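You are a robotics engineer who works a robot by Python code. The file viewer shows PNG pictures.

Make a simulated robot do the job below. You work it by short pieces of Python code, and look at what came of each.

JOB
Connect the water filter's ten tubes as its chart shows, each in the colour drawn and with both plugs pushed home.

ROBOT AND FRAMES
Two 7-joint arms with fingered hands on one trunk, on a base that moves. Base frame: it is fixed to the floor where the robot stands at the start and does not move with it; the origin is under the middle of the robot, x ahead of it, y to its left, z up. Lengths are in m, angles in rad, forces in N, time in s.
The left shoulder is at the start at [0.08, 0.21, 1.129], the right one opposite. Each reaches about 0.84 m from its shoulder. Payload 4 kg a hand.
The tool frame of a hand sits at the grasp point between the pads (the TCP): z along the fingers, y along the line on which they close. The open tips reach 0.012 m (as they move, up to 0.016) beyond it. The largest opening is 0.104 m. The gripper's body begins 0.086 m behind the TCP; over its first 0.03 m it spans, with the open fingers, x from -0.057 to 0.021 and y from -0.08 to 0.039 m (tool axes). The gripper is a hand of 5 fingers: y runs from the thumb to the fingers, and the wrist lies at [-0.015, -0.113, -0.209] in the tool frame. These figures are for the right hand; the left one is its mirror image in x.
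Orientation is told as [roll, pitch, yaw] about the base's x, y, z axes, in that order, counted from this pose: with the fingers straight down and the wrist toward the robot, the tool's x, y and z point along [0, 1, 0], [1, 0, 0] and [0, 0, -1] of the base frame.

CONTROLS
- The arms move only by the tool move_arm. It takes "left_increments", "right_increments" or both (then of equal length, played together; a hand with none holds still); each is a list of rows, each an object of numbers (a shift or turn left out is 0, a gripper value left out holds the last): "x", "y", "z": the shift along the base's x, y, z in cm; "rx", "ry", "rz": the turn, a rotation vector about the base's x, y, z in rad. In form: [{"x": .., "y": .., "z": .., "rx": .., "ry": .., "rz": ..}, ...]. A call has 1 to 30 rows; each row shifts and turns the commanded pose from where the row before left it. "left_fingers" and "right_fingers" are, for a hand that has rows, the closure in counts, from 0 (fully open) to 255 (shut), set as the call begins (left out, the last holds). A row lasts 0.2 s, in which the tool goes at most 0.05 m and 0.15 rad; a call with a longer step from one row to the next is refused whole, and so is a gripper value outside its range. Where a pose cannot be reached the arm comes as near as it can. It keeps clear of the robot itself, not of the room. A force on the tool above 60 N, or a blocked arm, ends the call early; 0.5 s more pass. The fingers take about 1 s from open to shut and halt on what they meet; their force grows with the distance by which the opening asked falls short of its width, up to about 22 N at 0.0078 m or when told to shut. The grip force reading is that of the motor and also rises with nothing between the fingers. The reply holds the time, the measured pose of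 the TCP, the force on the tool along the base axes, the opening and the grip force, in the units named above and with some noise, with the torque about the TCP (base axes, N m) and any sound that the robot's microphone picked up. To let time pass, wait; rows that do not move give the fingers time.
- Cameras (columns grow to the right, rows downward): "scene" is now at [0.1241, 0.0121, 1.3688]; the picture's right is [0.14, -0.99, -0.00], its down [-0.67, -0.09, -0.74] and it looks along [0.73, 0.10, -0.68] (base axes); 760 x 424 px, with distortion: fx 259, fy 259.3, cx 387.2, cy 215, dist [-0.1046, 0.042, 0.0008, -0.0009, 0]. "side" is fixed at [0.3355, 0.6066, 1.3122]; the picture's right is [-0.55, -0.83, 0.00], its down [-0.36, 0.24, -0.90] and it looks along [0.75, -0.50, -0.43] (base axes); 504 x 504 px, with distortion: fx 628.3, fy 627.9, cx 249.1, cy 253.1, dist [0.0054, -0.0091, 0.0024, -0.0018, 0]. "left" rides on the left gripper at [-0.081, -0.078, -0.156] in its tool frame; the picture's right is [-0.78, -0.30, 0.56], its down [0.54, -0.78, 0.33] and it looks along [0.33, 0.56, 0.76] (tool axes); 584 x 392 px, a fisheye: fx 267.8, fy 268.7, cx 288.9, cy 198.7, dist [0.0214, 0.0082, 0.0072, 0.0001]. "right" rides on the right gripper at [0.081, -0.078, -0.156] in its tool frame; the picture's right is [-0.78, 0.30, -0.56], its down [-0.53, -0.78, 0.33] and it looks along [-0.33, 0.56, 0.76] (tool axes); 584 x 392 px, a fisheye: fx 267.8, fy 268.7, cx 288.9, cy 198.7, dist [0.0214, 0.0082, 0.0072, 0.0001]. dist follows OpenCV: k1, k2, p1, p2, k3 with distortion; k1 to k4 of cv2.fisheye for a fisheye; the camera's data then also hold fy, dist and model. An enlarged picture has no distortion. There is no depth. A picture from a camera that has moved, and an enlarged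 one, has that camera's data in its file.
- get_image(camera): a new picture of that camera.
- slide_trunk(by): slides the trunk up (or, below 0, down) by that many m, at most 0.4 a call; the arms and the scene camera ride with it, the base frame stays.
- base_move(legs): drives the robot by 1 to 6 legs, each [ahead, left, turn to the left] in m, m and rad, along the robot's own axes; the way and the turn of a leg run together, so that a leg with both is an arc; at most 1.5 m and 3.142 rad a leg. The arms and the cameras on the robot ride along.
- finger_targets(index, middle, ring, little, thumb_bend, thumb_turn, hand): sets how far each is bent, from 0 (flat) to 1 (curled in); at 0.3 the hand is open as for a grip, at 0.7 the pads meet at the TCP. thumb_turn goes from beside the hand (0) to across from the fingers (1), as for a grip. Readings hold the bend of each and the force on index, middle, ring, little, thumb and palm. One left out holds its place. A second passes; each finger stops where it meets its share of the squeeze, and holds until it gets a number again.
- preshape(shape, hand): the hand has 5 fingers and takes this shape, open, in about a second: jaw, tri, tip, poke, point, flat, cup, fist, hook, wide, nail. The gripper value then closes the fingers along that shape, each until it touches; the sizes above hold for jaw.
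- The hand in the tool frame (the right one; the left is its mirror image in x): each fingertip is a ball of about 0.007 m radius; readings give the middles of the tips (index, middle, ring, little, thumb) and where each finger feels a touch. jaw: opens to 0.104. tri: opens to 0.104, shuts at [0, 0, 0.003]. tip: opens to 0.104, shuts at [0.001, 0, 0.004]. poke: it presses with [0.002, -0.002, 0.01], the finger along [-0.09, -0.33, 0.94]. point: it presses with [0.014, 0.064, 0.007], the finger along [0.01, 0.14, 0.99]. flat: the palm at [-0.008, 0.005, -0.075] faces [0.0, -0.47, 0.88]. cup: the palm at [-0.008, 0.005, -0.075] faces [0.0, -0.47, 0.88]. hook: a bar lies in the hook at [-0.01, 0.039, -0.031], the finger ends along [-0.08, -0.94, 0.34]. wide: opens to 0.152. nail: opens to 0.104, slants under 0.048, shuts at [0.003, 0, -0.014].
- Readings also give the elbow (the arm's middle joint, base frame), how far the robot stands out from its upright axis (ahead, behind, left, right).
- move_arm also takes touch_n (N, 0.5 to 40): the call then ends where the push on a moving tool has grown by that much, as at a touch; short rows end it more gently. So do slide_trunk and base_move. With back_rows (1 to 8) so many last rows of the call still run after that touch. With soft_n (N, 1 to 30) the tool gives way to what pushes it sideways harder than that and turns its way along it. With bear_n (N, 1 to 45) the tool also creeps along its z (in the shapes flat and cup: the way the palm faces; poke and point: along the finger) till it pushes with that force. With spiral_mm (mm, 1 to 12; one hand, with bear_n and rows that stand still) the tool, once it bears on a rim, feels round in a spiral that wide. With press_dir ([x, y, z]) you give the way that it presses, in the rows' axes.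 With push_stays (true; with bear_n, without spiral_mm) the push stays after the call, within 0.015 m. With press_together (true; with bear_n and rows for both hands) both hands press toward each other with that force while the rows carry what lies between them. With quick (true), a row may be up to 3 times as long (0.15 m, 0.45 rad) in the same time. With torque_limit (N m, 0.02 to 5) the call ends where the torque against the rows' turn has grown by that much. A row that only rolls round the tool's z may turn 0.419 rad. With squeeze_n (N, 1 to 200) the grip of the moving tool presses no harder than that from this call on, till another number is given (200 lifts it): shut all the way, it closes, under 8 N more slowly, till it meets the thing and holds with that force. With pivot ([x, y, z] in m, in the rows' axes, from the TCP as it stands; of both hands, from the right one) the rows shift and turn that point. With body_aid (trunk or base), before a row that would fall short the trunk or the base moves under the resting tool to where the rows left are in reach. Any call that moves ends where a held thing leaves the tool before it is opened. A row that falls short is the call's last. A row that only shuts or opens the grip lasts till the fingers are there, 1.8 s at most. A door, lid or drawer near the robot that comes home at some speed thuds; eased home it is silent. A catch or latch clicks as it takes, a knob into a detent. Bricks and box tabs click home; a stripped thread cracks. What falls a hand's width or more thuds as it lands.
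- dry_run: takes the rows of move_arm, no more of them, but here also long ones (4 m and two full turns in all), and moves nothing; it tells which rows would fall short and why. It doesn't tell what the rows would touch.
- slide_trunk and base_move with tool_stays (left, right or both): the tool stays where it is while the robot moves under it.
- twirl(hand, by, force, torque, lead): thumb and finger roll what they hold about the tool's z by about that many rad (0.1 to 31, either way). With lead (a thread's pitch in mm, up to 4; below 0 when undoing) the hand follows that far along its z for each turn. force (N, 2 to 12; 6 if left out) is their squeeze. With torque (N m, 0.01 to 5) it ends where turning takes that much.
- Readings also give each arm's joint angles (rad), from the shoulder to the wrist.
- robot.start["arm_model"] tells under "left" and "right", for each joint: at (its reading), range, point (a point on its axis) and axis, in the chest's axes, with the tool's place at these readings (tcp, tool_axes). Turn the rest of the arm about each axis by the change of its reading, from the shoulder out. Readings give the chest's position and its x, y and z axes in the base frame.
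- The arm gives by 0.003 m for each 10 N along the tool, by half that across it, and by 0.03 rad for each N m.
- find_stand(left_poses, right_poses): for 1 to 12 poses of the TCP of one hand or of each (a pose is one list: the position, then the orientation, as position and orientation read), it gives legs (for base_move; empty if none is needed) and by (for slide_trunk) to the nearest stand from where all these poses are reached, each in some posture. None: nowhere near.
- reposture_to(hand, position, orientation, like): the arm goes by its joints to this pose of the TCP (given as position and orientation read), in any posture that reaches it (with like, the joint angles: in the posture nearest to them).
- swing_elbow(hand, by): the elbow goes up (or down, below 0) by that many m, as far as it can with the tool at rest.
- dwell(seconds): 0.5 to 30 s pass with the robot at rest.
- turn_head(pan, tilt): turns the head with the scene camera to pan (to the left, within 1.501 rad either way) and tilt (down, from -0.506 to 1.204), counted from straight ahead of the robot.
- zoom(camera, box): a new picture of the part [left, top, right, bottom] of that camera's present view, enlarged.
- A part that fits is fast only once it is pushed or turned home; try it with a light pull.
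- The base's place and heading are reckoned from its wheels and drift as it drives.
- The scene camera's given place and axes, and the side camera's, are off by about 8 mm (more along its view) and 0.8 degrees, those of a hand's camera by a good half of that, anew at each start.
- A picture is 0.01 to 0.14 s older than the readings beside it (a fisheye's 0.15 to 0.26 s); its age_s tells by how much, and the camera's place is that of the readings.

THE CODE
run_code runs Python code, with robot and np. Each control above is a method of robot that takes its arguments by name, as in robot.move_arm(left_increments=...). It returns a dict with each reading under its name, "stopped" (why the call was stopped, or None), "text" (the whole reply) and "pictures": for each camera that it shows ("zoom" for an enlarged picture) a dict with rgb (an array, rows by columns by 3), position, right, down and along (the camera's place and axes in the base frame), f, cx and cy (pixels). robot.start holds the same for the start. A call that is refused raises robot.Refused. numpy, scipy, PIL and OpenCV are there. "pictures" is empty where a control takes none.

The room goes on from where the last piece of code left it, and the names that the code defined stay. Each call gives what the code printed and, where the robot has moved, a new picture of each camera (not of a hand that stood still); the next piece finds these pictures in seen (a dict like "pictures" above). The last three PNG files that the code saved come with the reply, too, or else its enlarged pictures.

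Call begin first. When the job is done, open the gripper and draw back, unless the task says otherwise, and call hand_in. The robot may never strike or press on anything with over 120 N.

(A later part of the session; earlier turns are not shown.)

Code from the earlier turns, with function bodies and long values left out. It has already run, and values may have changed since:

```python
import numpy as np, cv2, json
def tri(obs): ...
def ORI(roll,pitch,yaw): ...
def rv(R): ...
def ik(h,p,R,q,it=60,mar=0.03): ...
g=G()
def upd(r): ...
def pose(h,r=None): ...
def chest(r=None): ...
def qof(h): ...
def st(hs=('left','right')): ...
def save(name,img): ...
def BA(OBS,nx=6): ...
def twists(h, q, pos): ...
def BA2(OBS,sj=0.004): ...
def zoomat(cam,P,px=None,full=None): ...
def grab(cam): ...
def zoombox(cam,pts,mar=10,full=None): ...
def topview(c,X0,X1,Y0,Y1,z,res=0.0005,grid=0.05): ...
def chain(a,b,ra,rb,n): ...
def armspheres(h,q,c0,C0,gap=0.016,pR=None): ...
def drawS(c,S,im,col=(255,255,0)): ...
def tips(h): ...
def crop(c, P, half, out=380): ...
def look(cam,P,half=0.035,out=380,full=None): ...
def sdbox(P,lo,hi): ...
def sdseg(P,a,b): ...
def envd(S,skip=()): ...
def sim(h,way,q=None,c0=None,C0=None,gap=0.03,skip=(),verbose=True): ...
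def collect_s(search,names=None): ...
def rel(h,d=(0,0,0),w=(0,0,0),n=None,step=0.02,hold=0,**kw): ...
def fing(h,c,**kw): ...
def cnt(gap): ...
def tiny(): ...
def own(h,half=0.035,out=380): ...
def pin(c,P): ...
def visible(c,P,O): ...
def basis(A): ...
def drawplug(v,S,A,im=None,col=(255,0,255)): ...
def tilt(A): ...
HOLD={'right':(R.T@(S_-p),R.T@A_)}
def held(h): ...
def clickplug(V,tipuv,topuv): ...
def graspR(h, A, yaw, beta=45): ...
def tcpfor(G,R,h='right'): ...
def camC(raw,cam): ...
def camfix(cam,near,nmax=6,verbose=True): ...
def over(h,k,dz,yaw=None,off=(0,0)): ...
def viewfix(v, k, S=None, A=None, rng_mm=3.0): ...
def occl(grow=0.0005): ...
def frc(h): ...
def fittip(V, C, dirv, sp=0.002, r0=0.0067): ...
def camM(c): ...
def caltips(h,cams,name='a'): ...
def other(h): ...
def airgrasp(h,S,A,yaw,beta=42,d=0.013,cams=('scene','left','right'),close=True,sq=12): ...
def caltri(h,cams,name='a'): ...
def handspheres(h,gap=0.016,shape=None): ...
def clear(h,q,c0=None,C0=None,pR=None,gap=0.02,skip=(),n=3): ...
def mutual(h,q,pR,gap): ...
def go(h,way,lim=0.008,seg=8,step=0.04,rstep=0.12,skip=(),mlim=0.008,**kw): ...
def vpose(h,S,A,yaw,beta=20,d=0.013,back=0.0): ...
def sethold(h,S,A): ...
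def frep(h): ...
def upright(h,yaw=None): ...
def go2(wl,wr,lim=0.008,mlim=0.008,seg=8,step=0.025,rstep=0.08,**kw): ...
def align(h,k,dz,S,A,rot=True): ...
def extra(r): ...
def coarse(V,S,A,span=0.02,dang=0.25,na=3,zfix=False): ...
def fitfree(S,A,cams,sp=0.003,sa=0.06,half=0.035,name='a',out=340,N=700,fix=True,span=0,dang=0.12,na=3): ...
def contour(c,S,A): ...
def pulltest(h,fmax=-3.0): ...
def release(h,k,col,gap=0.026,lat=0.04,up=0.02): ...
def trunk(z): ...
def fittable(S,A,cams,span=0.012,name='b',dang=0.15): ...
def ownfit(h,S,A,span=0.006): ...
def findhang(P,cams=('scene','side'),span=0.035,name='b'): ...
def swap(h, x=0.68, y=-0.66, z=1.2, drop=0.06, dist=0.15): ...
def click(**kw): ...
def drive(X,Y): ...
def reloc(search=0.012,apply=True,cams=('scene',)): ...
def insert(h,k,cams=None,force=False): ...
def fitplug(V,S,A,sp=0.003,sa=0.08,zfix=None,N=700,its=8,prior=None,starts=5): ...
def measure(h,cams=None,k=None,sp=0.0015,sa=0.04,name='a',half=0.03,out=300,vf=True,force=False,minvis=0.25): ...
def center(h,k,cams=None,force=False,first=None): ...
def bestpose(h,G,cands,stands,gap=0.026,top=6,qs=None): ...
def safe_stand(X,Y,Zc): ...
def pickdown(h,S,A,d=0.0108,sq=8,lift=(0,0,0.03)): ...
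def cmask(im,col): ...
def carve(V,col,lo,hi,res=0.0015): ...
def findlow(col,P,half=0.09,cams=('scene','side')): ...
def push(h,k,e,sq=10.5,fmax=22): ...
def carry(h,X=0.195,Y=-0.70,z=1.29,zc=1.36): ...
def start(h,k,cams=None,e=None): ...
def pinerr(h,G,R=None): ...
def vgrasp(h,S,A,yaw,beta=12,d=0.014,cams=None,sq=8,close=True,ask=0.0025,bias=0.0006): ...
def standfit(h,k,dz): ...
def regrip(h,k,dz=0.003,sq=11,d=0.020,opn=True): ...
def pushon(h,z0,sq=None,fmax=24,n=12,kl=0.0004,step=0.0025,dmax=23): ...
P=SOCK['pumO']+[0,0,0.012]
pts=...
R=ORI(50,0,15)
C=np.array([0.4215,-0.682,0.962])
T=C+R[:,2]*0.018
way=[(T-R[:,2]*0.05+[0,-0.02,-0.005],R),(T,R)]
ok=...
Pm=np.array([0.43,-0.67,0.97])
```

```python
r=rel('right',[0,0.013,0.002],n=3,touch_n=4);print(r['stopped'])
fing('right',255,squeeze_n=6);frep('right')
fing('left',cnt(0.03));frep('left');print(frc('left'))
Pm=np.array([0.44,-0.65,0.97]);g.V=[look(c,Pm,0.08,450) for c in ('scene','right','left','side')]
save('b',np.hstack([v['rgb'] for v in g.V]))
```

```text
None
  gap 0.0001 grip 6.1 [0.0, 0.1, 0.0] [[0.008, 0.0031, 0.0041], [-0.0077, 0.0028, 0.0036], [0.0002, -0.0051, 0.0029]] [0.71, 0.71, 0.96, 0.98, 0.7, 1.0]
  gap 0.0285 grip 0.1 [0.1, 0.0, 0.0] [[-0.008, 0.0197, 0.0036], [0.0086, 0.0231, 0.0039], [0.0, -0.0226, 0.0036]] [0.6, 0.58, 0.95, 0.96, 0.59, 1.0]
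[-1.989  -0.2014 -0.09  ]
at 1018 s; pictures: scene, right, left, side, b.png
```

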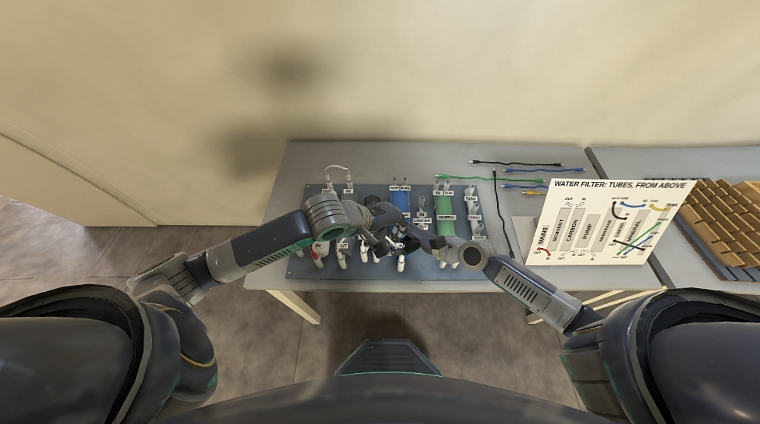

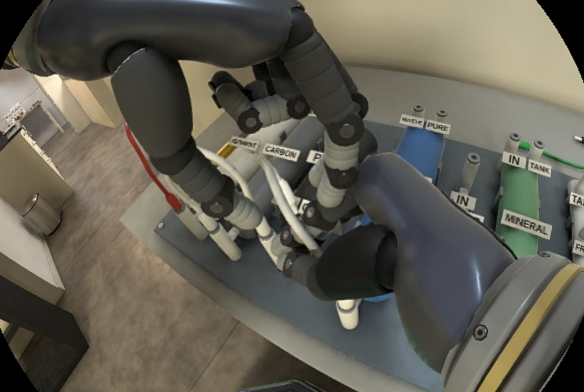

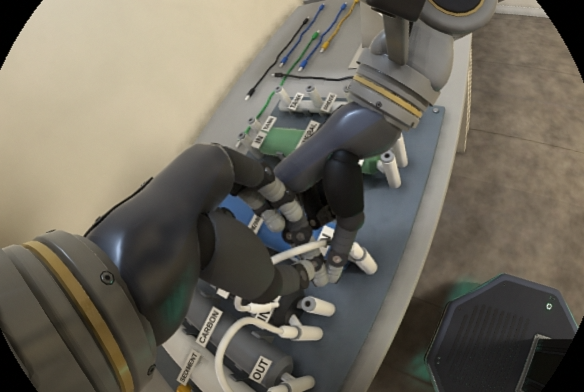

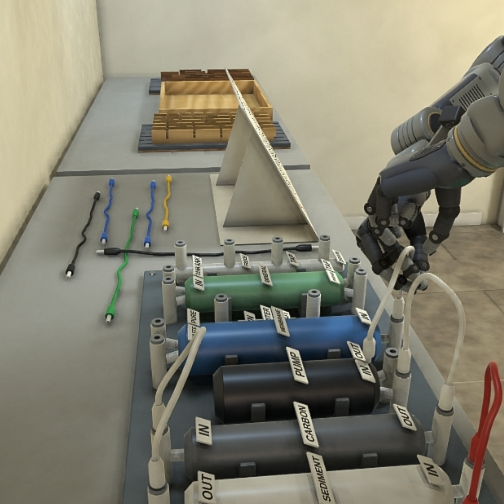

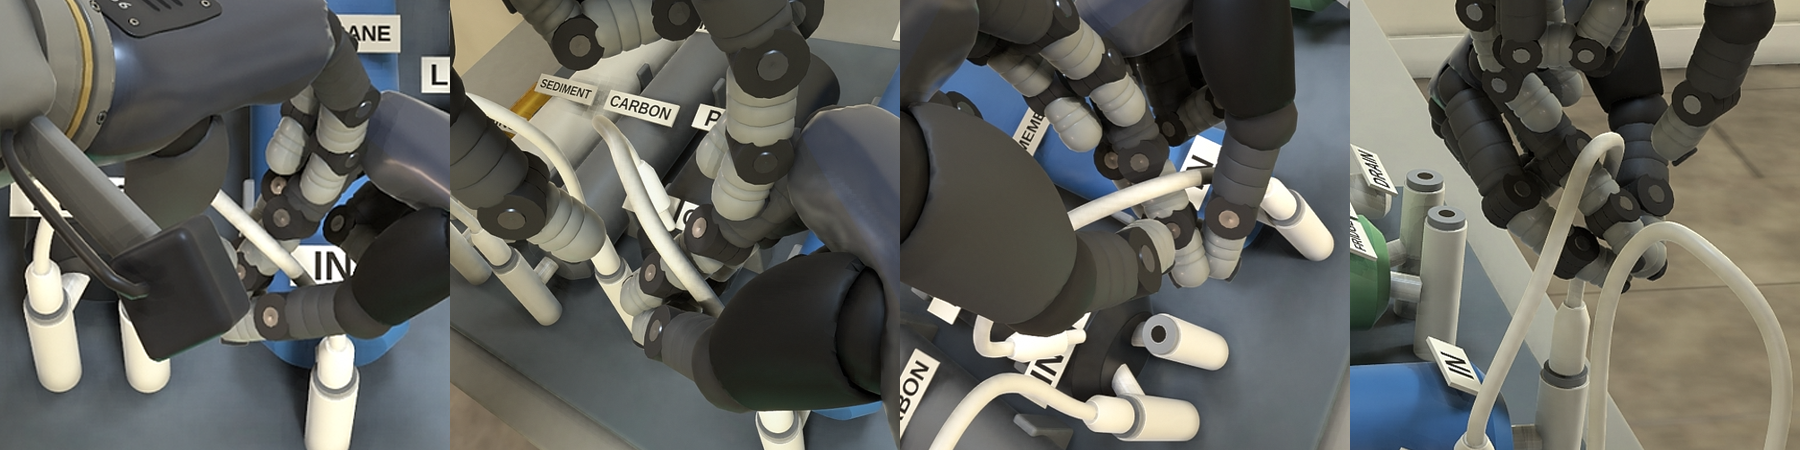

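```python
r=rel('left',[-0.003,0.01,0.04],n=4,touch_n=5);print(r['stopped'],frc('left'))
ok=go('left',([0.46,-0.53,1.14],ORI(-15,0,-25)),step=0.02)
if ok:
    for i,T in enumerate([[0.42,-0.672,0.98],[0.425,-0.68,1.01],[0.43,-0.69,1.035]]):
        ok=go('right',(T,None),step=0.008,touch_n=3);print(frc('right').round(1))
        if not ok: break
upd(robot.dwell(seconds=1.5))
Pm=np.array([0.46,-0.65,0.98]);g.V=[look(c,Pm,0.11,450) for c in ('scene','right','left','side')]
save('b',np.hstack([v['rgb'] for v in g.V]))
```

```text
None [-0.2739 -0.3535 -0.4   ]
[-0.4  0.1 -4. ]
STOP stopped in row 3 (right hand): the force on the tool changed by as much as was asked; the commanded pose now lies on the row's line, as far along as the tool got
[-1.6  0.6 -1.9]
at 1033 s; pictures: scene, right, left, side, b.png
```

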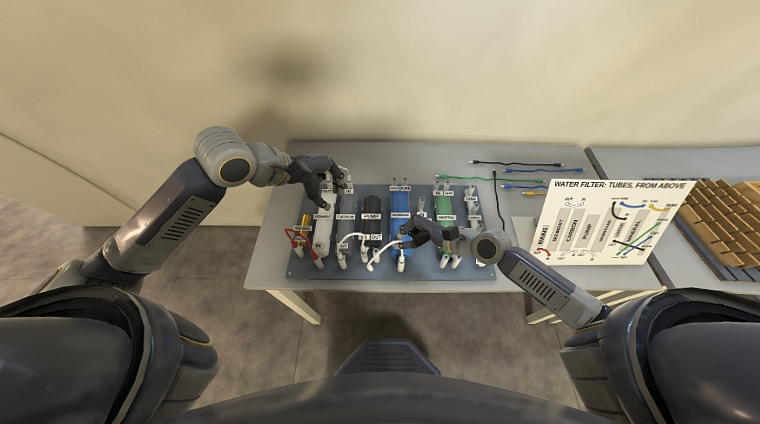

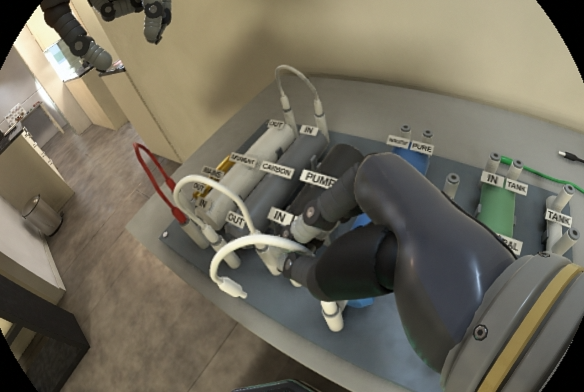

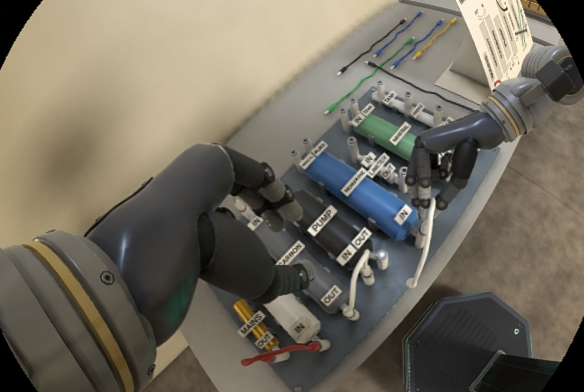

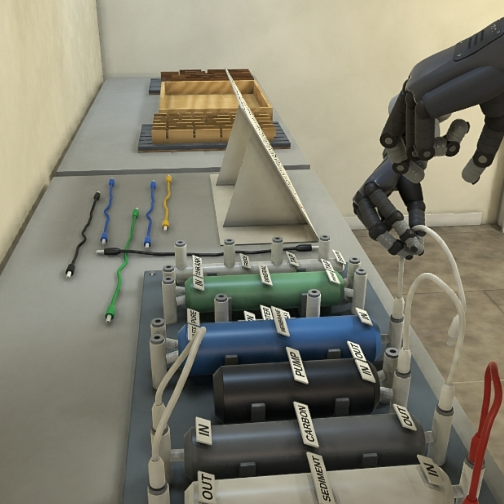

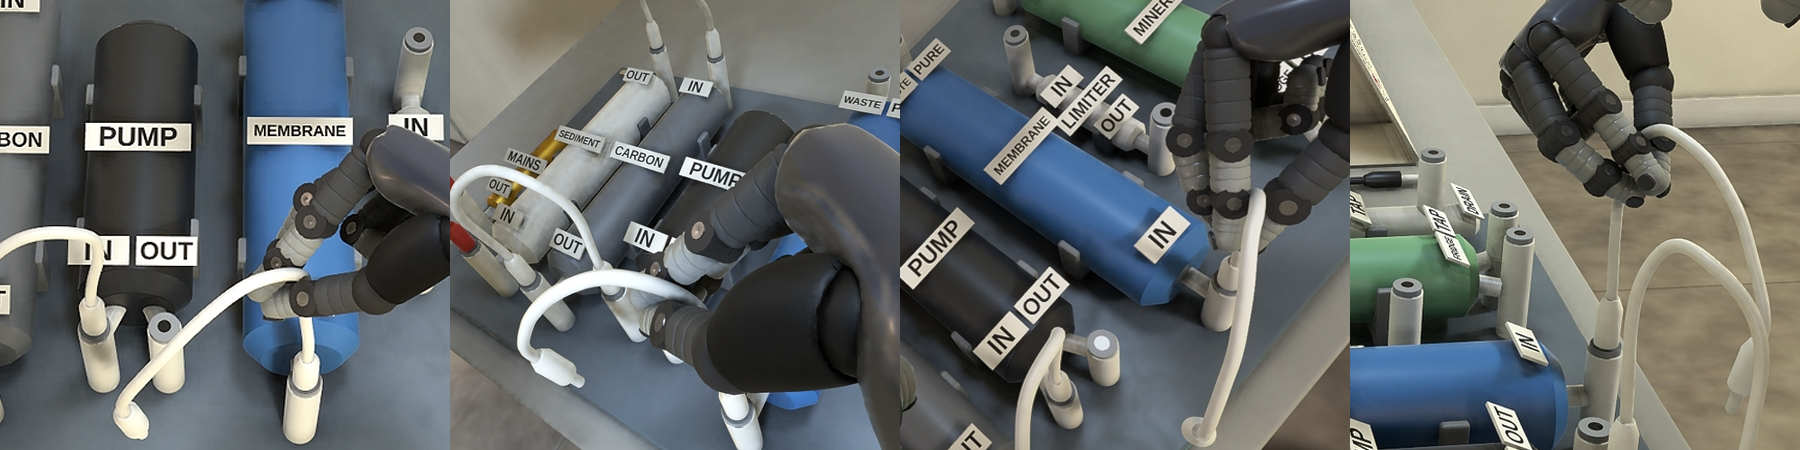

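```python
p=click(scene=(370,268),side=(453,326),right=(229,288),left=(411,284))
S,A=clickplug([g.V[1],g.V[3]],[(131,382),(384,410)],[(85,355),(396,342)]);print(S,A)
S,A=fitfree(S,A,['scene','right','left','side'],0.0012,0.07,name='a',fix=True,span=0.008,dang=0.15);g.SA=(S,A);st()
```

```text
click [ 0.3828 -0.603   0.9218] [0.0016, 0.0041, 0.003, 0.0023]
[ 0.384  -0.6052  0.9099] [ 0.0325 -0.143  -0.9892]
free [ 0.3839 -0.6052  0.9105] moved [-0.1 -0.   0.6] axis [ 0.108 -0.151 -0.983] [29.0, 53.1, 14.6, 30.2] t 1032.0
L [ 0.4612 -0.5311  1.1385] [-15.1   0.1 -24.9] F [-0.9 -0.6  0.2] gap 0.0291 grip 0.0 q [ 1.08  1.09 -1.35  2.06  1.16 -1.28  0.5 ] elb [ 0.22 -0.2   1.22]
R [ 0.4223 -0.6745  0.9908] [49.6 -0.2 15.1] F [ 0.8  0.5 -0.3] gap 0.0001 grip 5.8 q [ 1.36  0.75 -2.06  1.79  1.28 -0.5   0.35] elb [ 0.14 -1.08  1.14]
at 1033 s; pictures: a.png
```

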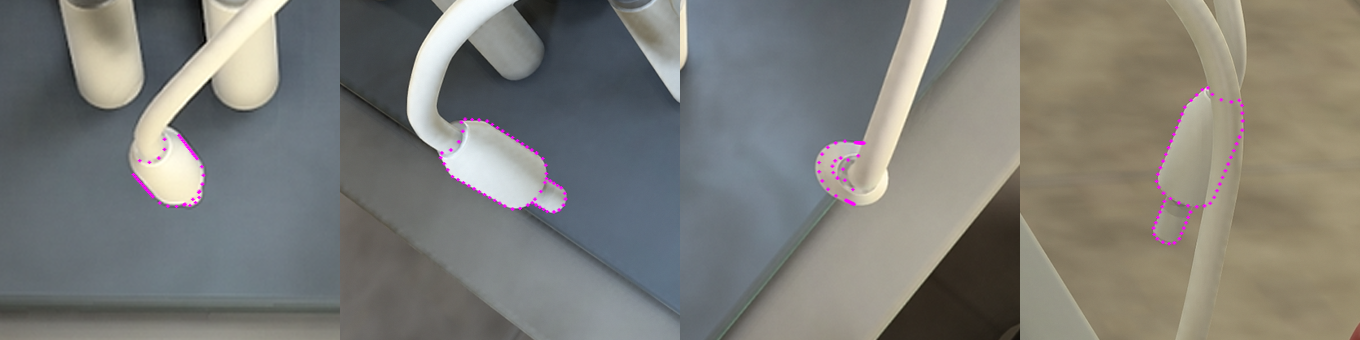

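```python
r=rel('right',[-0.022,-0.012,-0.002],n=5,touch_n=3);upd(robot.dwell(seconds=2))
S,A=g.SA
S,A=fitfree(S+[-0.022,-0.012,-0.002],A,['scene','right','side'],0.0012,0.07,name='b',fix=False,span=0.025,dang=0.2,na=5);g.SA=(S,A)
pre=vpose('left',S,A,-20,12,0.014,back=0.04)
sim('left',[(pre[0]+[-0.02,0.0,0.16],pre[1]),pre,vpose('left',S,A,-20,12,0.014)])
```

```text
free [ 0.3569 -0.6227  0.905 ] moved [-5.1 -5.5 -3.6] axis [ 0.109 -0.164 -0.981] [19.9, 42.4, 22.8] t 1036.4
l [ 0.352 -0.582  1.077] ok [ 1.65  0.77 -2.19  2.43  0.44 -1.01  0.67] elb [ 0.08 -0.23  1.15] [('tips-plug', 0.166), ('hand-plug', 0.183), ('tips-sock', 0.194)]
l [ 0.372 -0.582  0.917] ok [ 1.76  0.7  -2.52  1.93  0.23 -0.49  0.64] elb [ 0.06 -0.24  1.14] [('hand-plug', 0.028), ('tips-plug', 0.04), ('tips-sock', 0.049)]
l [ 0.358 -0.619  0.922] ok [ 1.5   0.73 -2.54  1.95 -0.14 -0.59  1.15] elb [ 0.12 -0.23  1.14] [('hand-plug', 0.043), ('tips-plug', 0.05), ('tips-sock', 0.058)]
at 1036 s; pictures: scene, right, side, b.png
```

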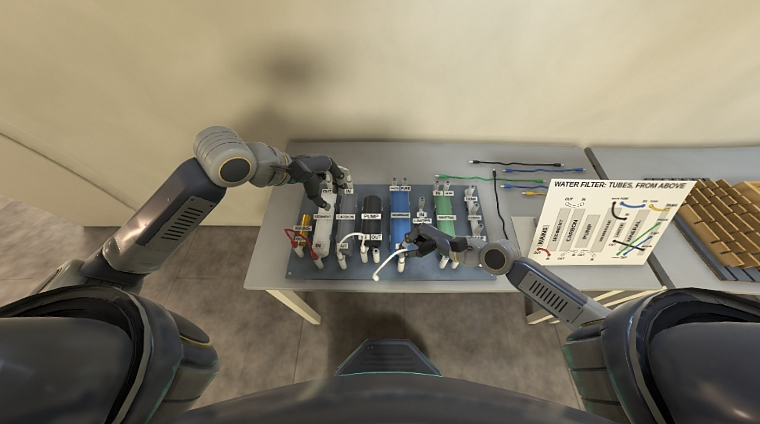

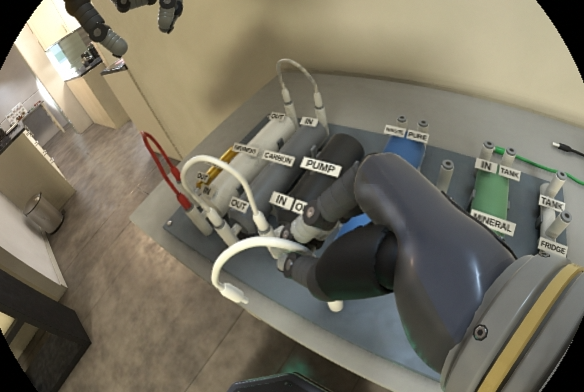

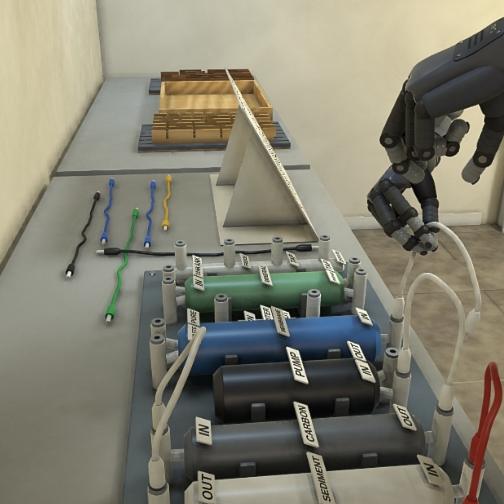

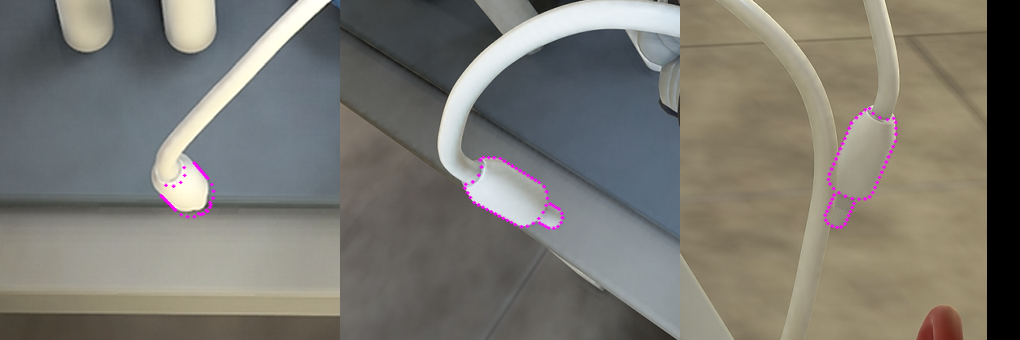

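```python
pre=vpose('left',S,A,-15,10,0.015,back=0.04)
ok=go('left',[([0.39,-0.56,1.10],pre[1]),(pre[0]+[-0.025,0.0,0.10],pre[1]),(pre[0]+[-0.02,0.0,0.01],pre[1])],step=0.02)
if ok: ok=vgrasp('left',S,A,-15,beta=10,d=0.015,cams=['left','right','side'],bias=0.0)
print(ok);st()
```

```text
ik warn [ 0.347 -0.581  0.945]
ik warn [ 0.348 -0.581  0.927]
SHORT left 0.036 time_s: 1041.8
left_position: [0.6706, 0.0521, 0.9632]
left_orientation: [-0.305, -0.143, 0.862]
left_wrist_force: [0.4, -0.4, 0.5]
left_torque: [0.03, 0.01, 0.0]
left_finger_gap: 0.0291
left_grip_force: 0.1
left_shape: tri
left_bend: [0.58, 0.58, 0.95, 0.96, 0.59, 1.0]
left_finger forces: [0.0, 0.0
False
L [ 0.349  -0.5793  0.9632] [-17.5  -8.2 -14.9] F [-0.2 -0.5  0.5] gap 0.0291 grip 0.1 q [ 1.36  0.99 -2.56  2.14 -0.28 -0.73  1.56] elb [ 0.16 -0.19  1.21]
R [ 0.3996 -0.6877  0.9897] [49.7  0.1 15.1] F [ 1.   0.6 -1.2] gap 0.0001 grip 6.2 q [ 1.47  0.79 -2.17  1.84  1.33 -0.46  0.29] elb [ 0.11 -1.09  1.16]
at 1042 s; pictures: scene, left, side
```

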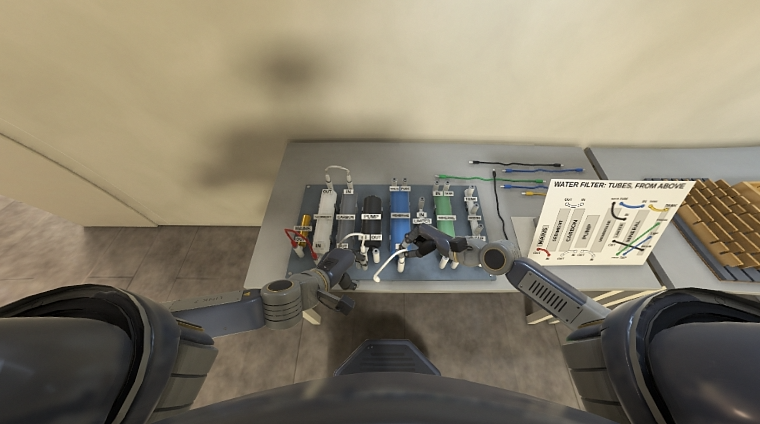

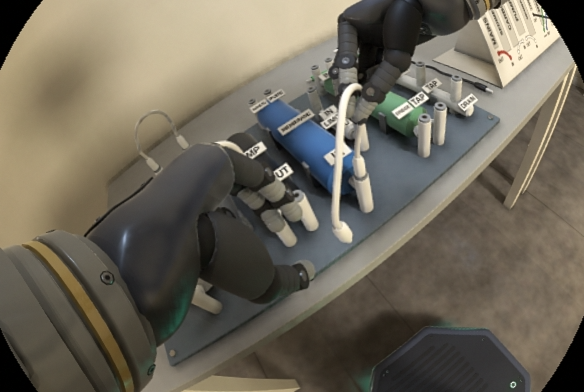

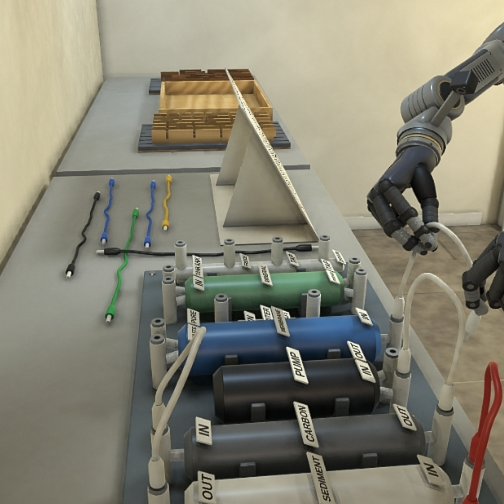

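```python
print(g.r['text'][-500:]);c0,C0=chest();print(c0)
print([j['range'] for j in robot.start['arm_model']['left']['joints']] if 'joints' in robot.start['arm_model']['left'] else robot.start['arm_model']['left'].keys())
for d in ([0,0,-0.06],[0,0,-0.10],[-0.06,0,-0.06],[-0.08,0,0]):
    print(d)
    for h,w in (('left',vpose('left',S,A,-15,10,0.015)),('left',over('left','pumO',0,-40)),('right',pose('right'))):
        c=c0+d;q,ok=ik(h,C0.T@(w[0]-c),C0.T@w[1],qof(h));print('  ',h,ok,q.round(2),clear(h,q,c,C0,w,0.03,(),2))
```

```text
, -0.0707], [-0.0002, -0.0061, 0.0032]]
right_joint angles: [1.47, 0.791, -2.166, 1.841, 1.328, -0.461, 0.288]
right_elbow: [1.0256, -0.3783, 1.1595]
left joints allow a turn about the tool's z of: [5.585, -1.571]
trunk travel left (down, up): [-0.734, 0.106]
robot x, y, heading: [0.5961, -0.2646, 1.127]
stands out: [0.43, 0.27, 0.532, 0.509]
chest position: [0.601, -0.2637, 1.3599]
chest axes: [[0.435, 0.9004, -0.002], [-0.9004, 0.435, -0.0001], [0.0008, 0.0018, 1.0]]
head pan, tilt: [0.0, 1.0]
[ 0.0342 -0.6533  1.3599]
dict_keys(['at', 'range', 'point', 'axis', 'slides', 'tcp', 'tool_axes'])
[0, 0, -0.06]
   left True [ 1.2   0.88 -2.42  2.16 -0.19 -0.91  1.49] [(0.054, 'hand', 'plug'), (0.06, 'tips', 'plug')]
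   left True [ 0.67  1.39 -2.19  1.82  0.53 -0.48  1.17] [(0.014, 'tips', 'plug'), (0.017, 'hand', 'plug')]
   right True [ 1.44  0.85 -2.03  1.99  1.23 -0.59  0.52] [(0.056, 'tips', 'plug'), (0.071, 'hand', 'plug')]
[0, 0, -0.1]
   left True [ 1.14  0.93 -2.32  2.27 -0.07 -1.01  1.45] [(0.054, 'hand', 'plug'), (0.06, 'tips', 'plug')]
   left True [ 0.68  1.5  -2.12  1.91  0.68 -0.51  1.12] [(0.014, 'tips', 'plug'), (0.017, 'hand', 'plug')]
   right True [ 1.39  0.91 -1.92  2.08  1.21 -0.66  0.66] [(0.056, 'tips', 'plug'), (0.071, 'hand', 'plug')]
[-0.06, 0, -0.06]
   left True [ 1.04  0.94 -2.19  2.02  0.03 -0.83  1.43] [(0.054, 'hand', 'plug'), (0.06, 'tips', 'plug')]
   left True [ 0.53  1.5  -2.23  1.62  0.78 -0.3   1.08] [(0.014, 'tips', 'plug'), (0.017, 'hand', 'plug')]
   right True [ 1.22  0.8  -1.78  1.81  1.34 -0.67  0.43] [(0.056, 'tips', 'plug'), (0.071, 'hand', 'plug')]
[-0.08, 0, 0]
   left True [ 1.03  0.85 -2.22  1.8  -0.07 -0.67  1.46] [(0.054, 'hand', 'plug'), (0.06, 'tips', 'plug')]
   left True [ 0.45  1.38 -2.3   1.4   0.67 -0.19  1.16] [(0.014, 'tips', 'plug'), (0.017, 'hand', 'plug')]
   right True [ 1.16  0.74 -1.81  1.59  1.48 -0.58  0.18] [(0.056, 'tips', 'plug'), (0.071, 'hand', 'plug')]
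at 1042 s; pictures: none, as the robot has not moved
```

```python
r=upd(robot.slide_trunk(by=-0.07,tool_stays='both'));print(r['stopped']);g.fix={}
upd(robot.dwell(seconds=1.5))
S,A=fitfree(S,A,['left','right','side'],0.0012,0.07,name='b',fix=False,span=0.015,dang=0.1);g.SA=(S,A)
ok=vgrasp('left',S,A,-15,beta=10,d=0.015,cams=['left','right','side'],bias=0.0)
print(ok);st()
```

```text
None
free [ 0.3545 -0.6264  0.9022] moved [-2.4 -3.8 -2.8] axis [ 0.116 -0.166 -0.979] [8.7, 41.6, 23.2] t 1045.1
free [ 0.3548 -0.6238  0.8975] moved [ 0.3  2.6 -4.7] axis [ 0.113 -0.189 -0.976] [16.0, 44.6, 0.0] t 1045.9
free [ 0.3556 -0.6255  0.9028] moved [ 0.8 -1.6  5.3] axis [ 0.118 -0.174 -0.978] [32.8, 43.0, 3.3] t 1047.1
  G-pinch in tool mm [-4.6  1.6 -2.5]
free [ 0.3557 -0.6255  0.9028] moved [ 0.  -0.1  0. ] axis [ 0.118 -0.174 -0.978] [31.0, 40.7, 6.9] t 1047.7
  G-pinch in tool mm [-1.   0.4 -1.3]
  gap 0.0072 grip 5.9 [0.8, 3.9, 4.4] [[-0.01, 0.0073, 0.0043], [0.0083, 0.0104, 0.0034], [-0.0014, -0.011, 0.0021]] [0.7, 0.67, 0.98, 0.99, 0.67, 1.0]
  gap 0.0071 grip 5.8 [0.9, 3.8, 4.4] [[-0.01, 0.0073, 0.0043], [0.0083, 0.0104, 0.0034], [-0.0014, -0.011, 0.0021]] [0.7, 0.67, 1.0, 1.0, 0.67, 1.0]
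left tilt [  2.  -13.3] inhand [ 4.5 -1.6 17.4] [ 0.12 -0.07  0.99] {'scene': 11.2, 'left': 21.4, 'right': 28.7} [ 0.3569 -0.63    0.8879] 
True
L [ 0.3554 -0.6247  0.9214] [-19.1  -9.3 -14. ] F [-0.4  0.5  0.5] gap 0.0071 grip 5.8 q [ 1.22  0.88 -2.44  2.19 -0.21 -0.9   1.5 ] elb [ 0.18 -0.21  1.11]
R [ 0.3997 -0.6878  0.9899] [49.7 -0.1 15.1] F [ 0.5  0.6 -2. ] gap 0.0001 grip 5.8 q [ 1.45  0.84 -2.    2.03  1.2  -0.63  0.55] elb [ 0.12 -1.09  1.1 ]
at 1051 s; pictures: scene, left, side, b.png, a.png
```

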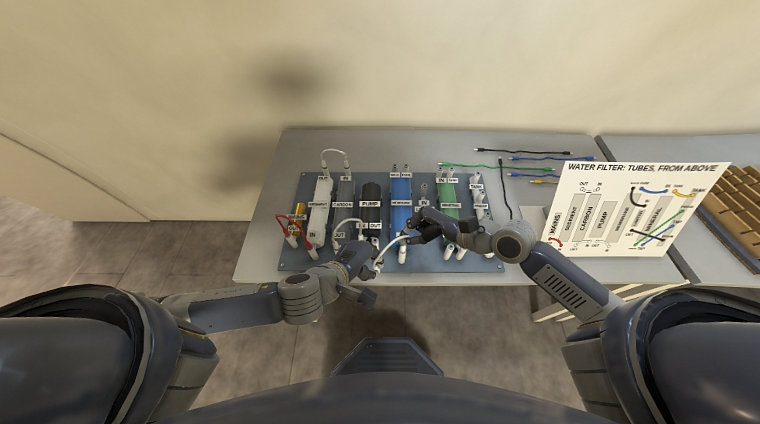

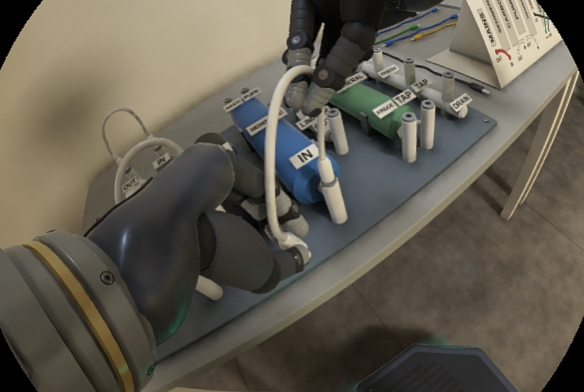

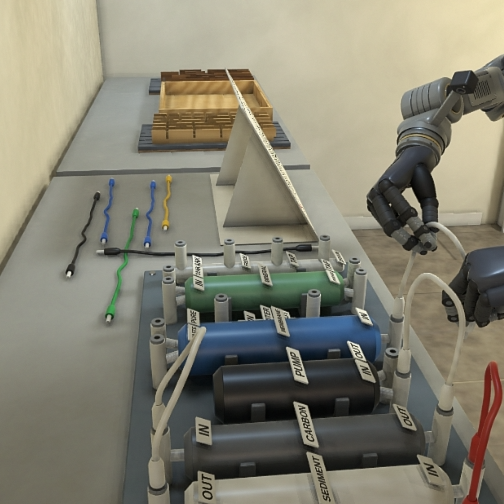

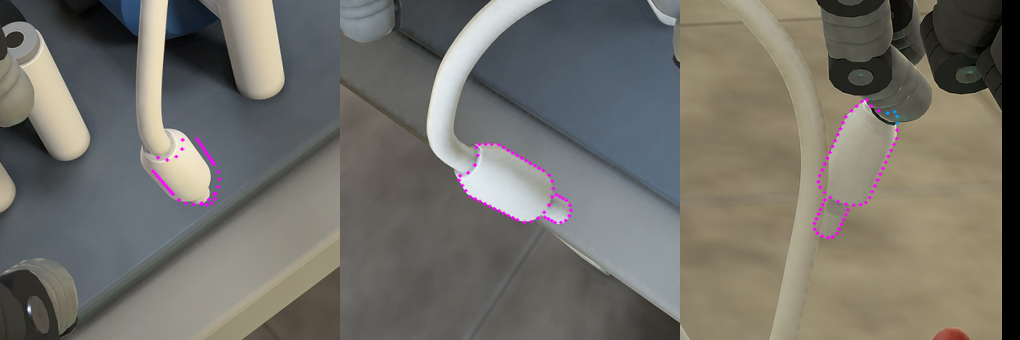

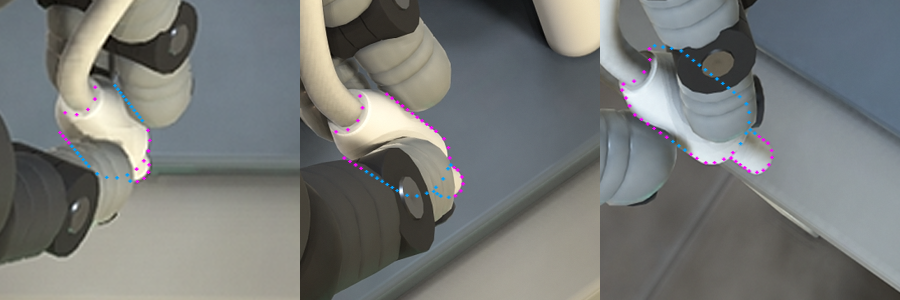

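```python
fing('left',cnt(0.03));upd(robot.dwell(seconds=1.5))
S,A=fitfree(S,A,['left','right','scene'],0.001,0.04,name='b',span=0.007,dang=0.08)
e=pinerr('left',S-A*0.015+0.0022*pose('left')[1][:,0]);rel('left',e,n=1,hold=2)
S,A=fitfree(S,A,['left','right','scene'],0.001,0.04,name='b',span=0.004,dang=0.08)
e=pinerr('left',S-A*0.015+0.0022*pose('left')[1][:,0])
if np.linalg.norm(e)>0.001: rel('left',e,n=1,hold=2)
fing('left',cnt(0.0025),squeeze_n=8);frep('left');upd(robot.dwell(seconds=1));frep('left')
HOLD['left']=(np.array([0.002,-0.002,0.0175]),HOLD['left'][1]);measure('left',sp=0.002,sa=0.08)
```

```text
free [ 0.3562 -0.6259  0.9017] moved [ 1.6  0.5 -0.4] axis [ 0.122 -0.177 -0.976] [24.2, 38.6, 30.9] t 1053.7
  G-pinch in tool mm [ 5.7 -1.   2.2]
free [ 0.3561 -0.626   0.9017] moved [-0. -0. -0.] axis [ 0.121 -0.179 -0.976] [31.5, 40.6, 31.5] t 1054.4
  G-pinch in tool mm [-0.5  0.8  0.7]
  gap 0.0095 grip 4.3 [1.5, 0.4, 2.0] [[-0.0092, 0.0118, 0.0036], [0.0091, 0.0087, 0.0026], [0.0004, -0.0123, 0.002]] [0.66, 0.7, 0.97, 0.98, 0.66, 1.0]
  gap 0.005 grip 5.5 [3.4, 2.3, 4.8] [[-0.0092, 0.0118, 0.0036], [0.0076, 0.0074, 0.0038], [-0.0001, -0.0124, 0.0024]] [0.67, 0.7, 1.0, 1.0, 0.67, 1.0]
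left tilt [  3.4 -11.5] inhand [ 0.4 -1.9 17.9] [ 0.16 -0.06  0.99] {'scene': 13.9, 'left': 20.4, 'right': 30.9, 'side': 8.3} [ 0.3563 -0.6292  0.8852]
at 1058 s; pictures: scene, left, side, b.png, a.png
```

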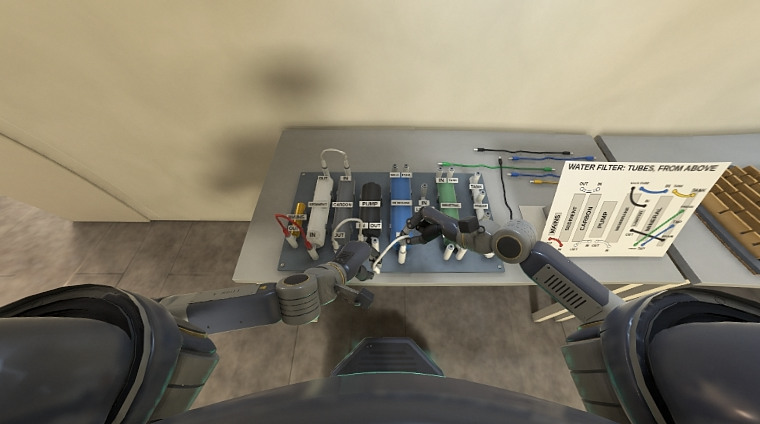

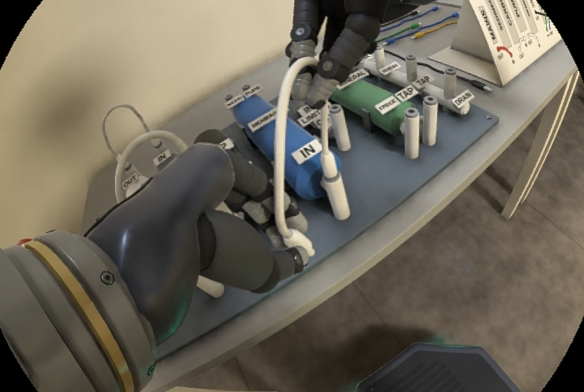

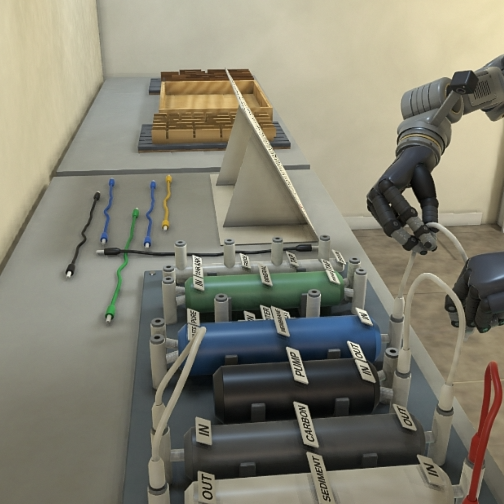

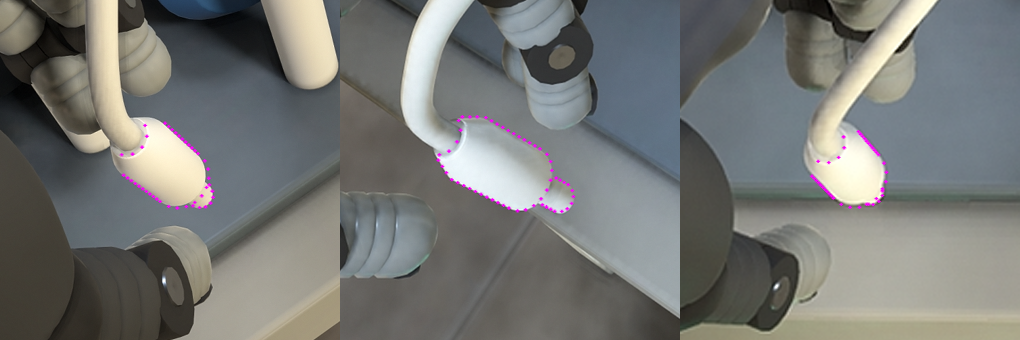

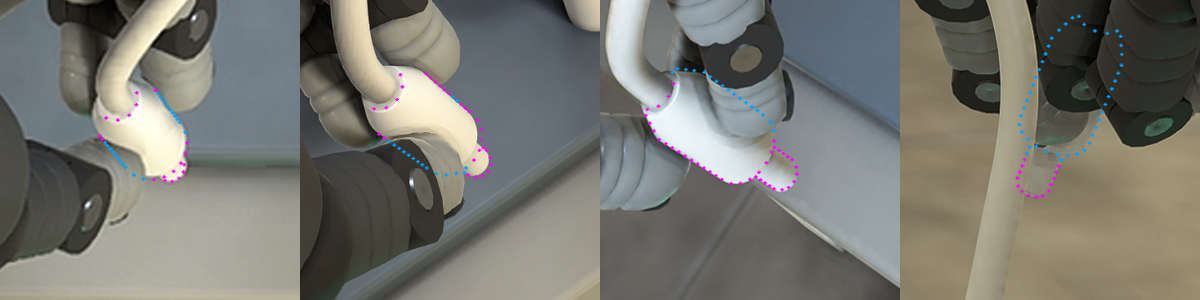

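```python
def asym(h):
    t=g.r[h+'_fingertips'] if h+'_fingertips' in g.r else None
    return t
print([k for k in g.r if k.startswith('left')])
```

```text
['left_position', 'left_orientation', 'left_wrist_force', 'left_mean force', 'left_torque', 'left_finger_gap', 'left_grip_force', 'left_shape', 'left_bend', 'left_finger forces', 'left_fingertips', 'left_touch', 'left_joint angles', 'left_elbow']
at 1058 s; pictures: none, as the robot has not moved
```

```python
def asym(h):
    t=np.array(g.r[h+'_fingertips']);return (t[0,1]-t[1,1])*1000
def evengrip(h,tol=2.6,tries=3,sq=8,ask=0.0025):
    sg=1 if h=='right' else -1
    for i in range(tries):
        a=asym(h);print('  asym',round(a,1))
        if -tol<a<tol: return True
        fing(h,cnt(0.028));rel(h,pose(h)[1][:,0]*sg*np.clip(a*0.00042,-0.003,0.003),n=1,hold=1);upd(robot.dwell(seconds=1.5))
        fing(h,cnt(ask),squeeze_n=sq);upd(robot.dwell(seconds=1));frep(h)
    print('  asym',round(asym(h),1));return abs(asym(h))<tol
print(evengrip('left'));measure('left',sp=0.002,sa=0.08)
```

```text
asym 4.4
  gap 0.0068 grip 5.5 [2.7, 2.1, 4.5] [[-0.0094, 0.0094, 0.0036], [0.0091, 0.0084, 0.0028], [-0.0003, -0.0115, 0.0026]] [0.68, 0.69, 1.0, 1.0, 0.67, 1.0]
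  asym 1.0
True
left tilt [  4.9 -13.3] inhand [ 1.8 -1.1 18.7] [ 0.14 -0.03  0.99] {'scene': 13.0, 'left': 22.2, 'right': 32.2} [ 0.3584 -0.6305  0.8849]
at 1064 s; pictures: scene, side, a.png
```

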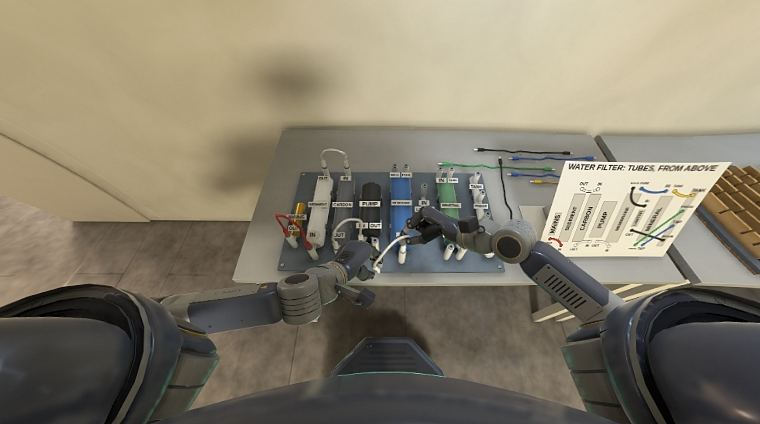

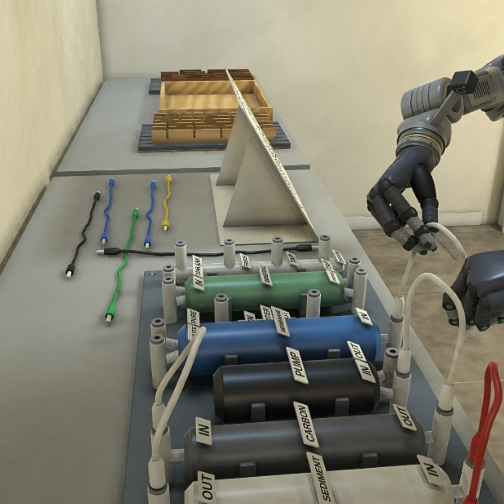

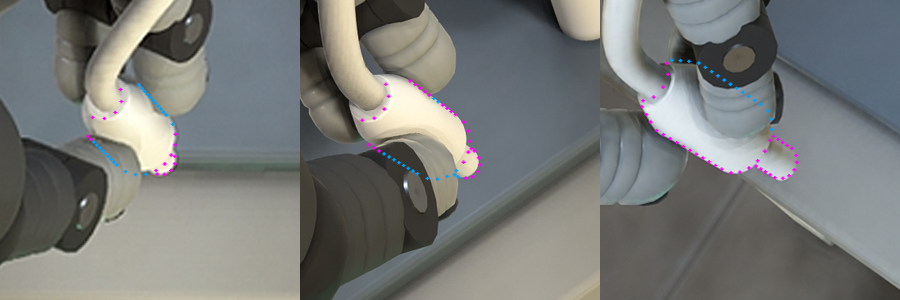

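```python
fing('right',cnt(0.035));R=pose('right')[1]
r=rel('right',-R[:,2]*0.06+[0,-0.01,-0.01],n=5,touch_n=4);print(r['stopped'])
go('right',([0.47,-0.80,1.0],ORI(10,-5,30)),step=0.02)
ok=go('left',[([0.375,-0.635,1.0],upright('left',-25)),([0.42,-0.645,1.04],upright('left',-35)),over('left','pumO',0.09,-40,(0.04,-0.025)),over('left','pumO',0.035,-42,(0.025,-0.025))],step=0.015)
frep('left')
if ok: ok=go('left',over('left','pumO',0.025,-42),step=0.008,touch_n=4)
frep('left');print(frc('left'))
measure('left',k='pumO',sp=0.002,sa=0.06)
```

```text
None
  gap 0.0062 grip 5.7 [3.1, 3.0, 4.8] [[-0.009, 0.0088, 0.0039], [0.0073, 0.0089, 0.0035], [-0.0003, -0.0115, 0.0026]] [0.68, 0.69, 1.0, 1.0, 0.67, 1.0]
  gap 0.0062 grip 5.1 [3.1, 3.1, 4.7] [[-0.009, 0.0088, 0.0039], [0.0073, 0.0089, 0.0035], [-0.0003, -0.0115, 0.0026]] [0.68, 0.69, 1.0, 1.0, 0.67, 1.0]
[ 0.501   0.5736 -0.7   ]
left tilt [-2.9 -3.1] inhand [-0.7 -1.7 18.9] [ 0.07 -0.03  1.  ] {'scene': 21.5, 'left': 21.7, 'right': 38.9, 'side': 29.6} ('tip-hole mm', array([-3.4, -2. , 26. ]))
at 1080 s; pictures: scene, right, left, side, a.png
```

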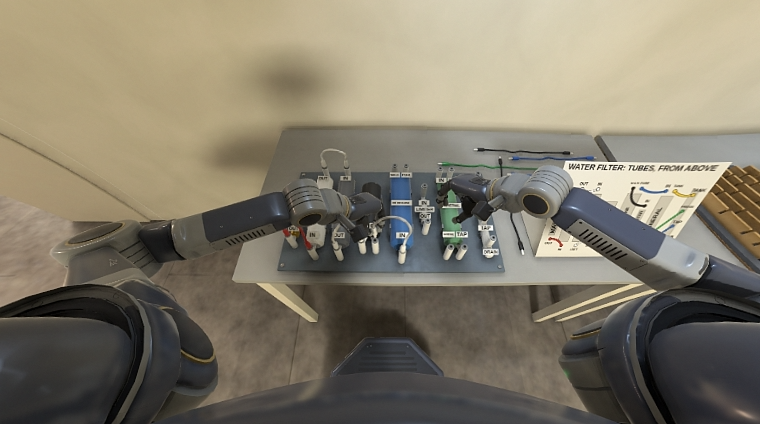

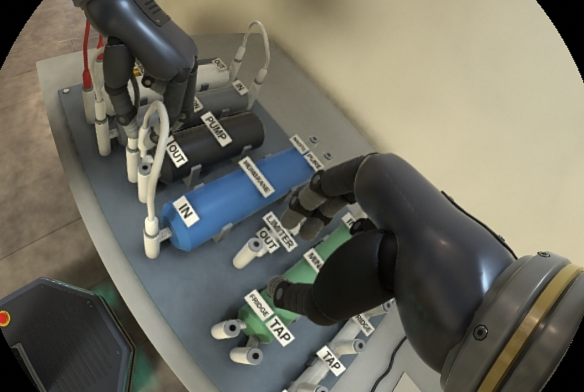

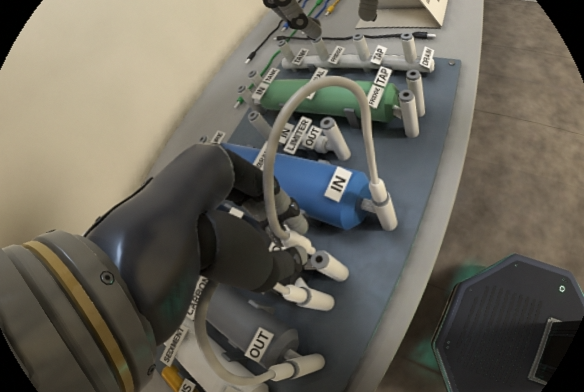

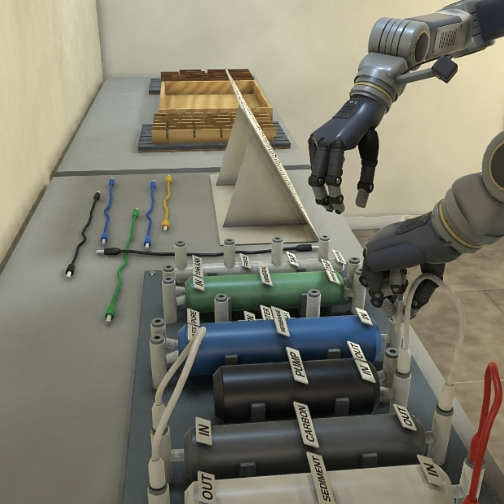

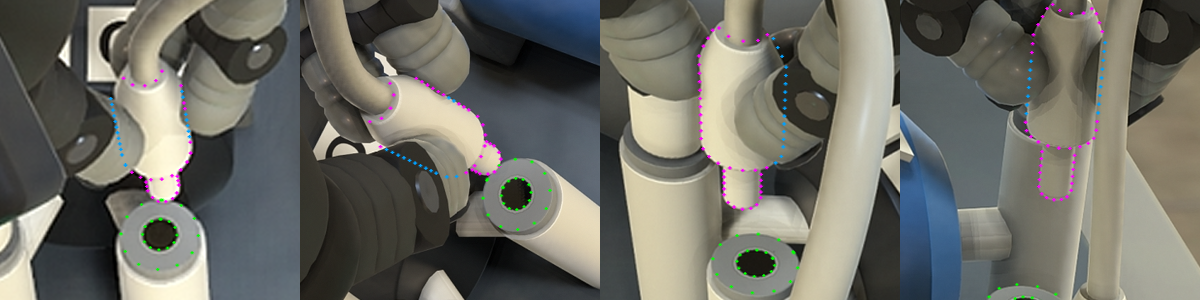

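```python
ok=insert('left','pumO')
save('b',np.hstack([look(c,P,0.03,350)['rgb'] for c in ('scene','right','left','side')]))
```

```text
left tilt [-0.2 -0.2] inhand [-0.  -0.8 18.3] [ 0.06 -0.03  1.  ] {'scene': 22.9, 'left': 30.8, 'right': 35.4, 'side': 36.9} ('tip-hole mm', array([ 0.5, -0.3, 10.1]))  sc[0.2 0.1] le[0.3 0.4] ri[-0.7 -0.1] si[-0.1  0.3]
left tilt [-0.5 -0.7] inhand [-1.1 -0.8 18. ] [ 0.05 -0.03  1.  ] {'scene': 21.0, 'left': 12.9, 'right': 16.7, 'side': 35.0} ('tip-hole mm', array([-0.2, -0. ,  3.2]))  sc[0.2 0.2] le[ 0.5 -1.2] ri[-0.6 -0.1] si[-0.   0.4]
early force [0.0842 0.5175 5.06  ] 4.512004178288009
at 1085 s; pictures: scene, left, side, a.png, b.png
```

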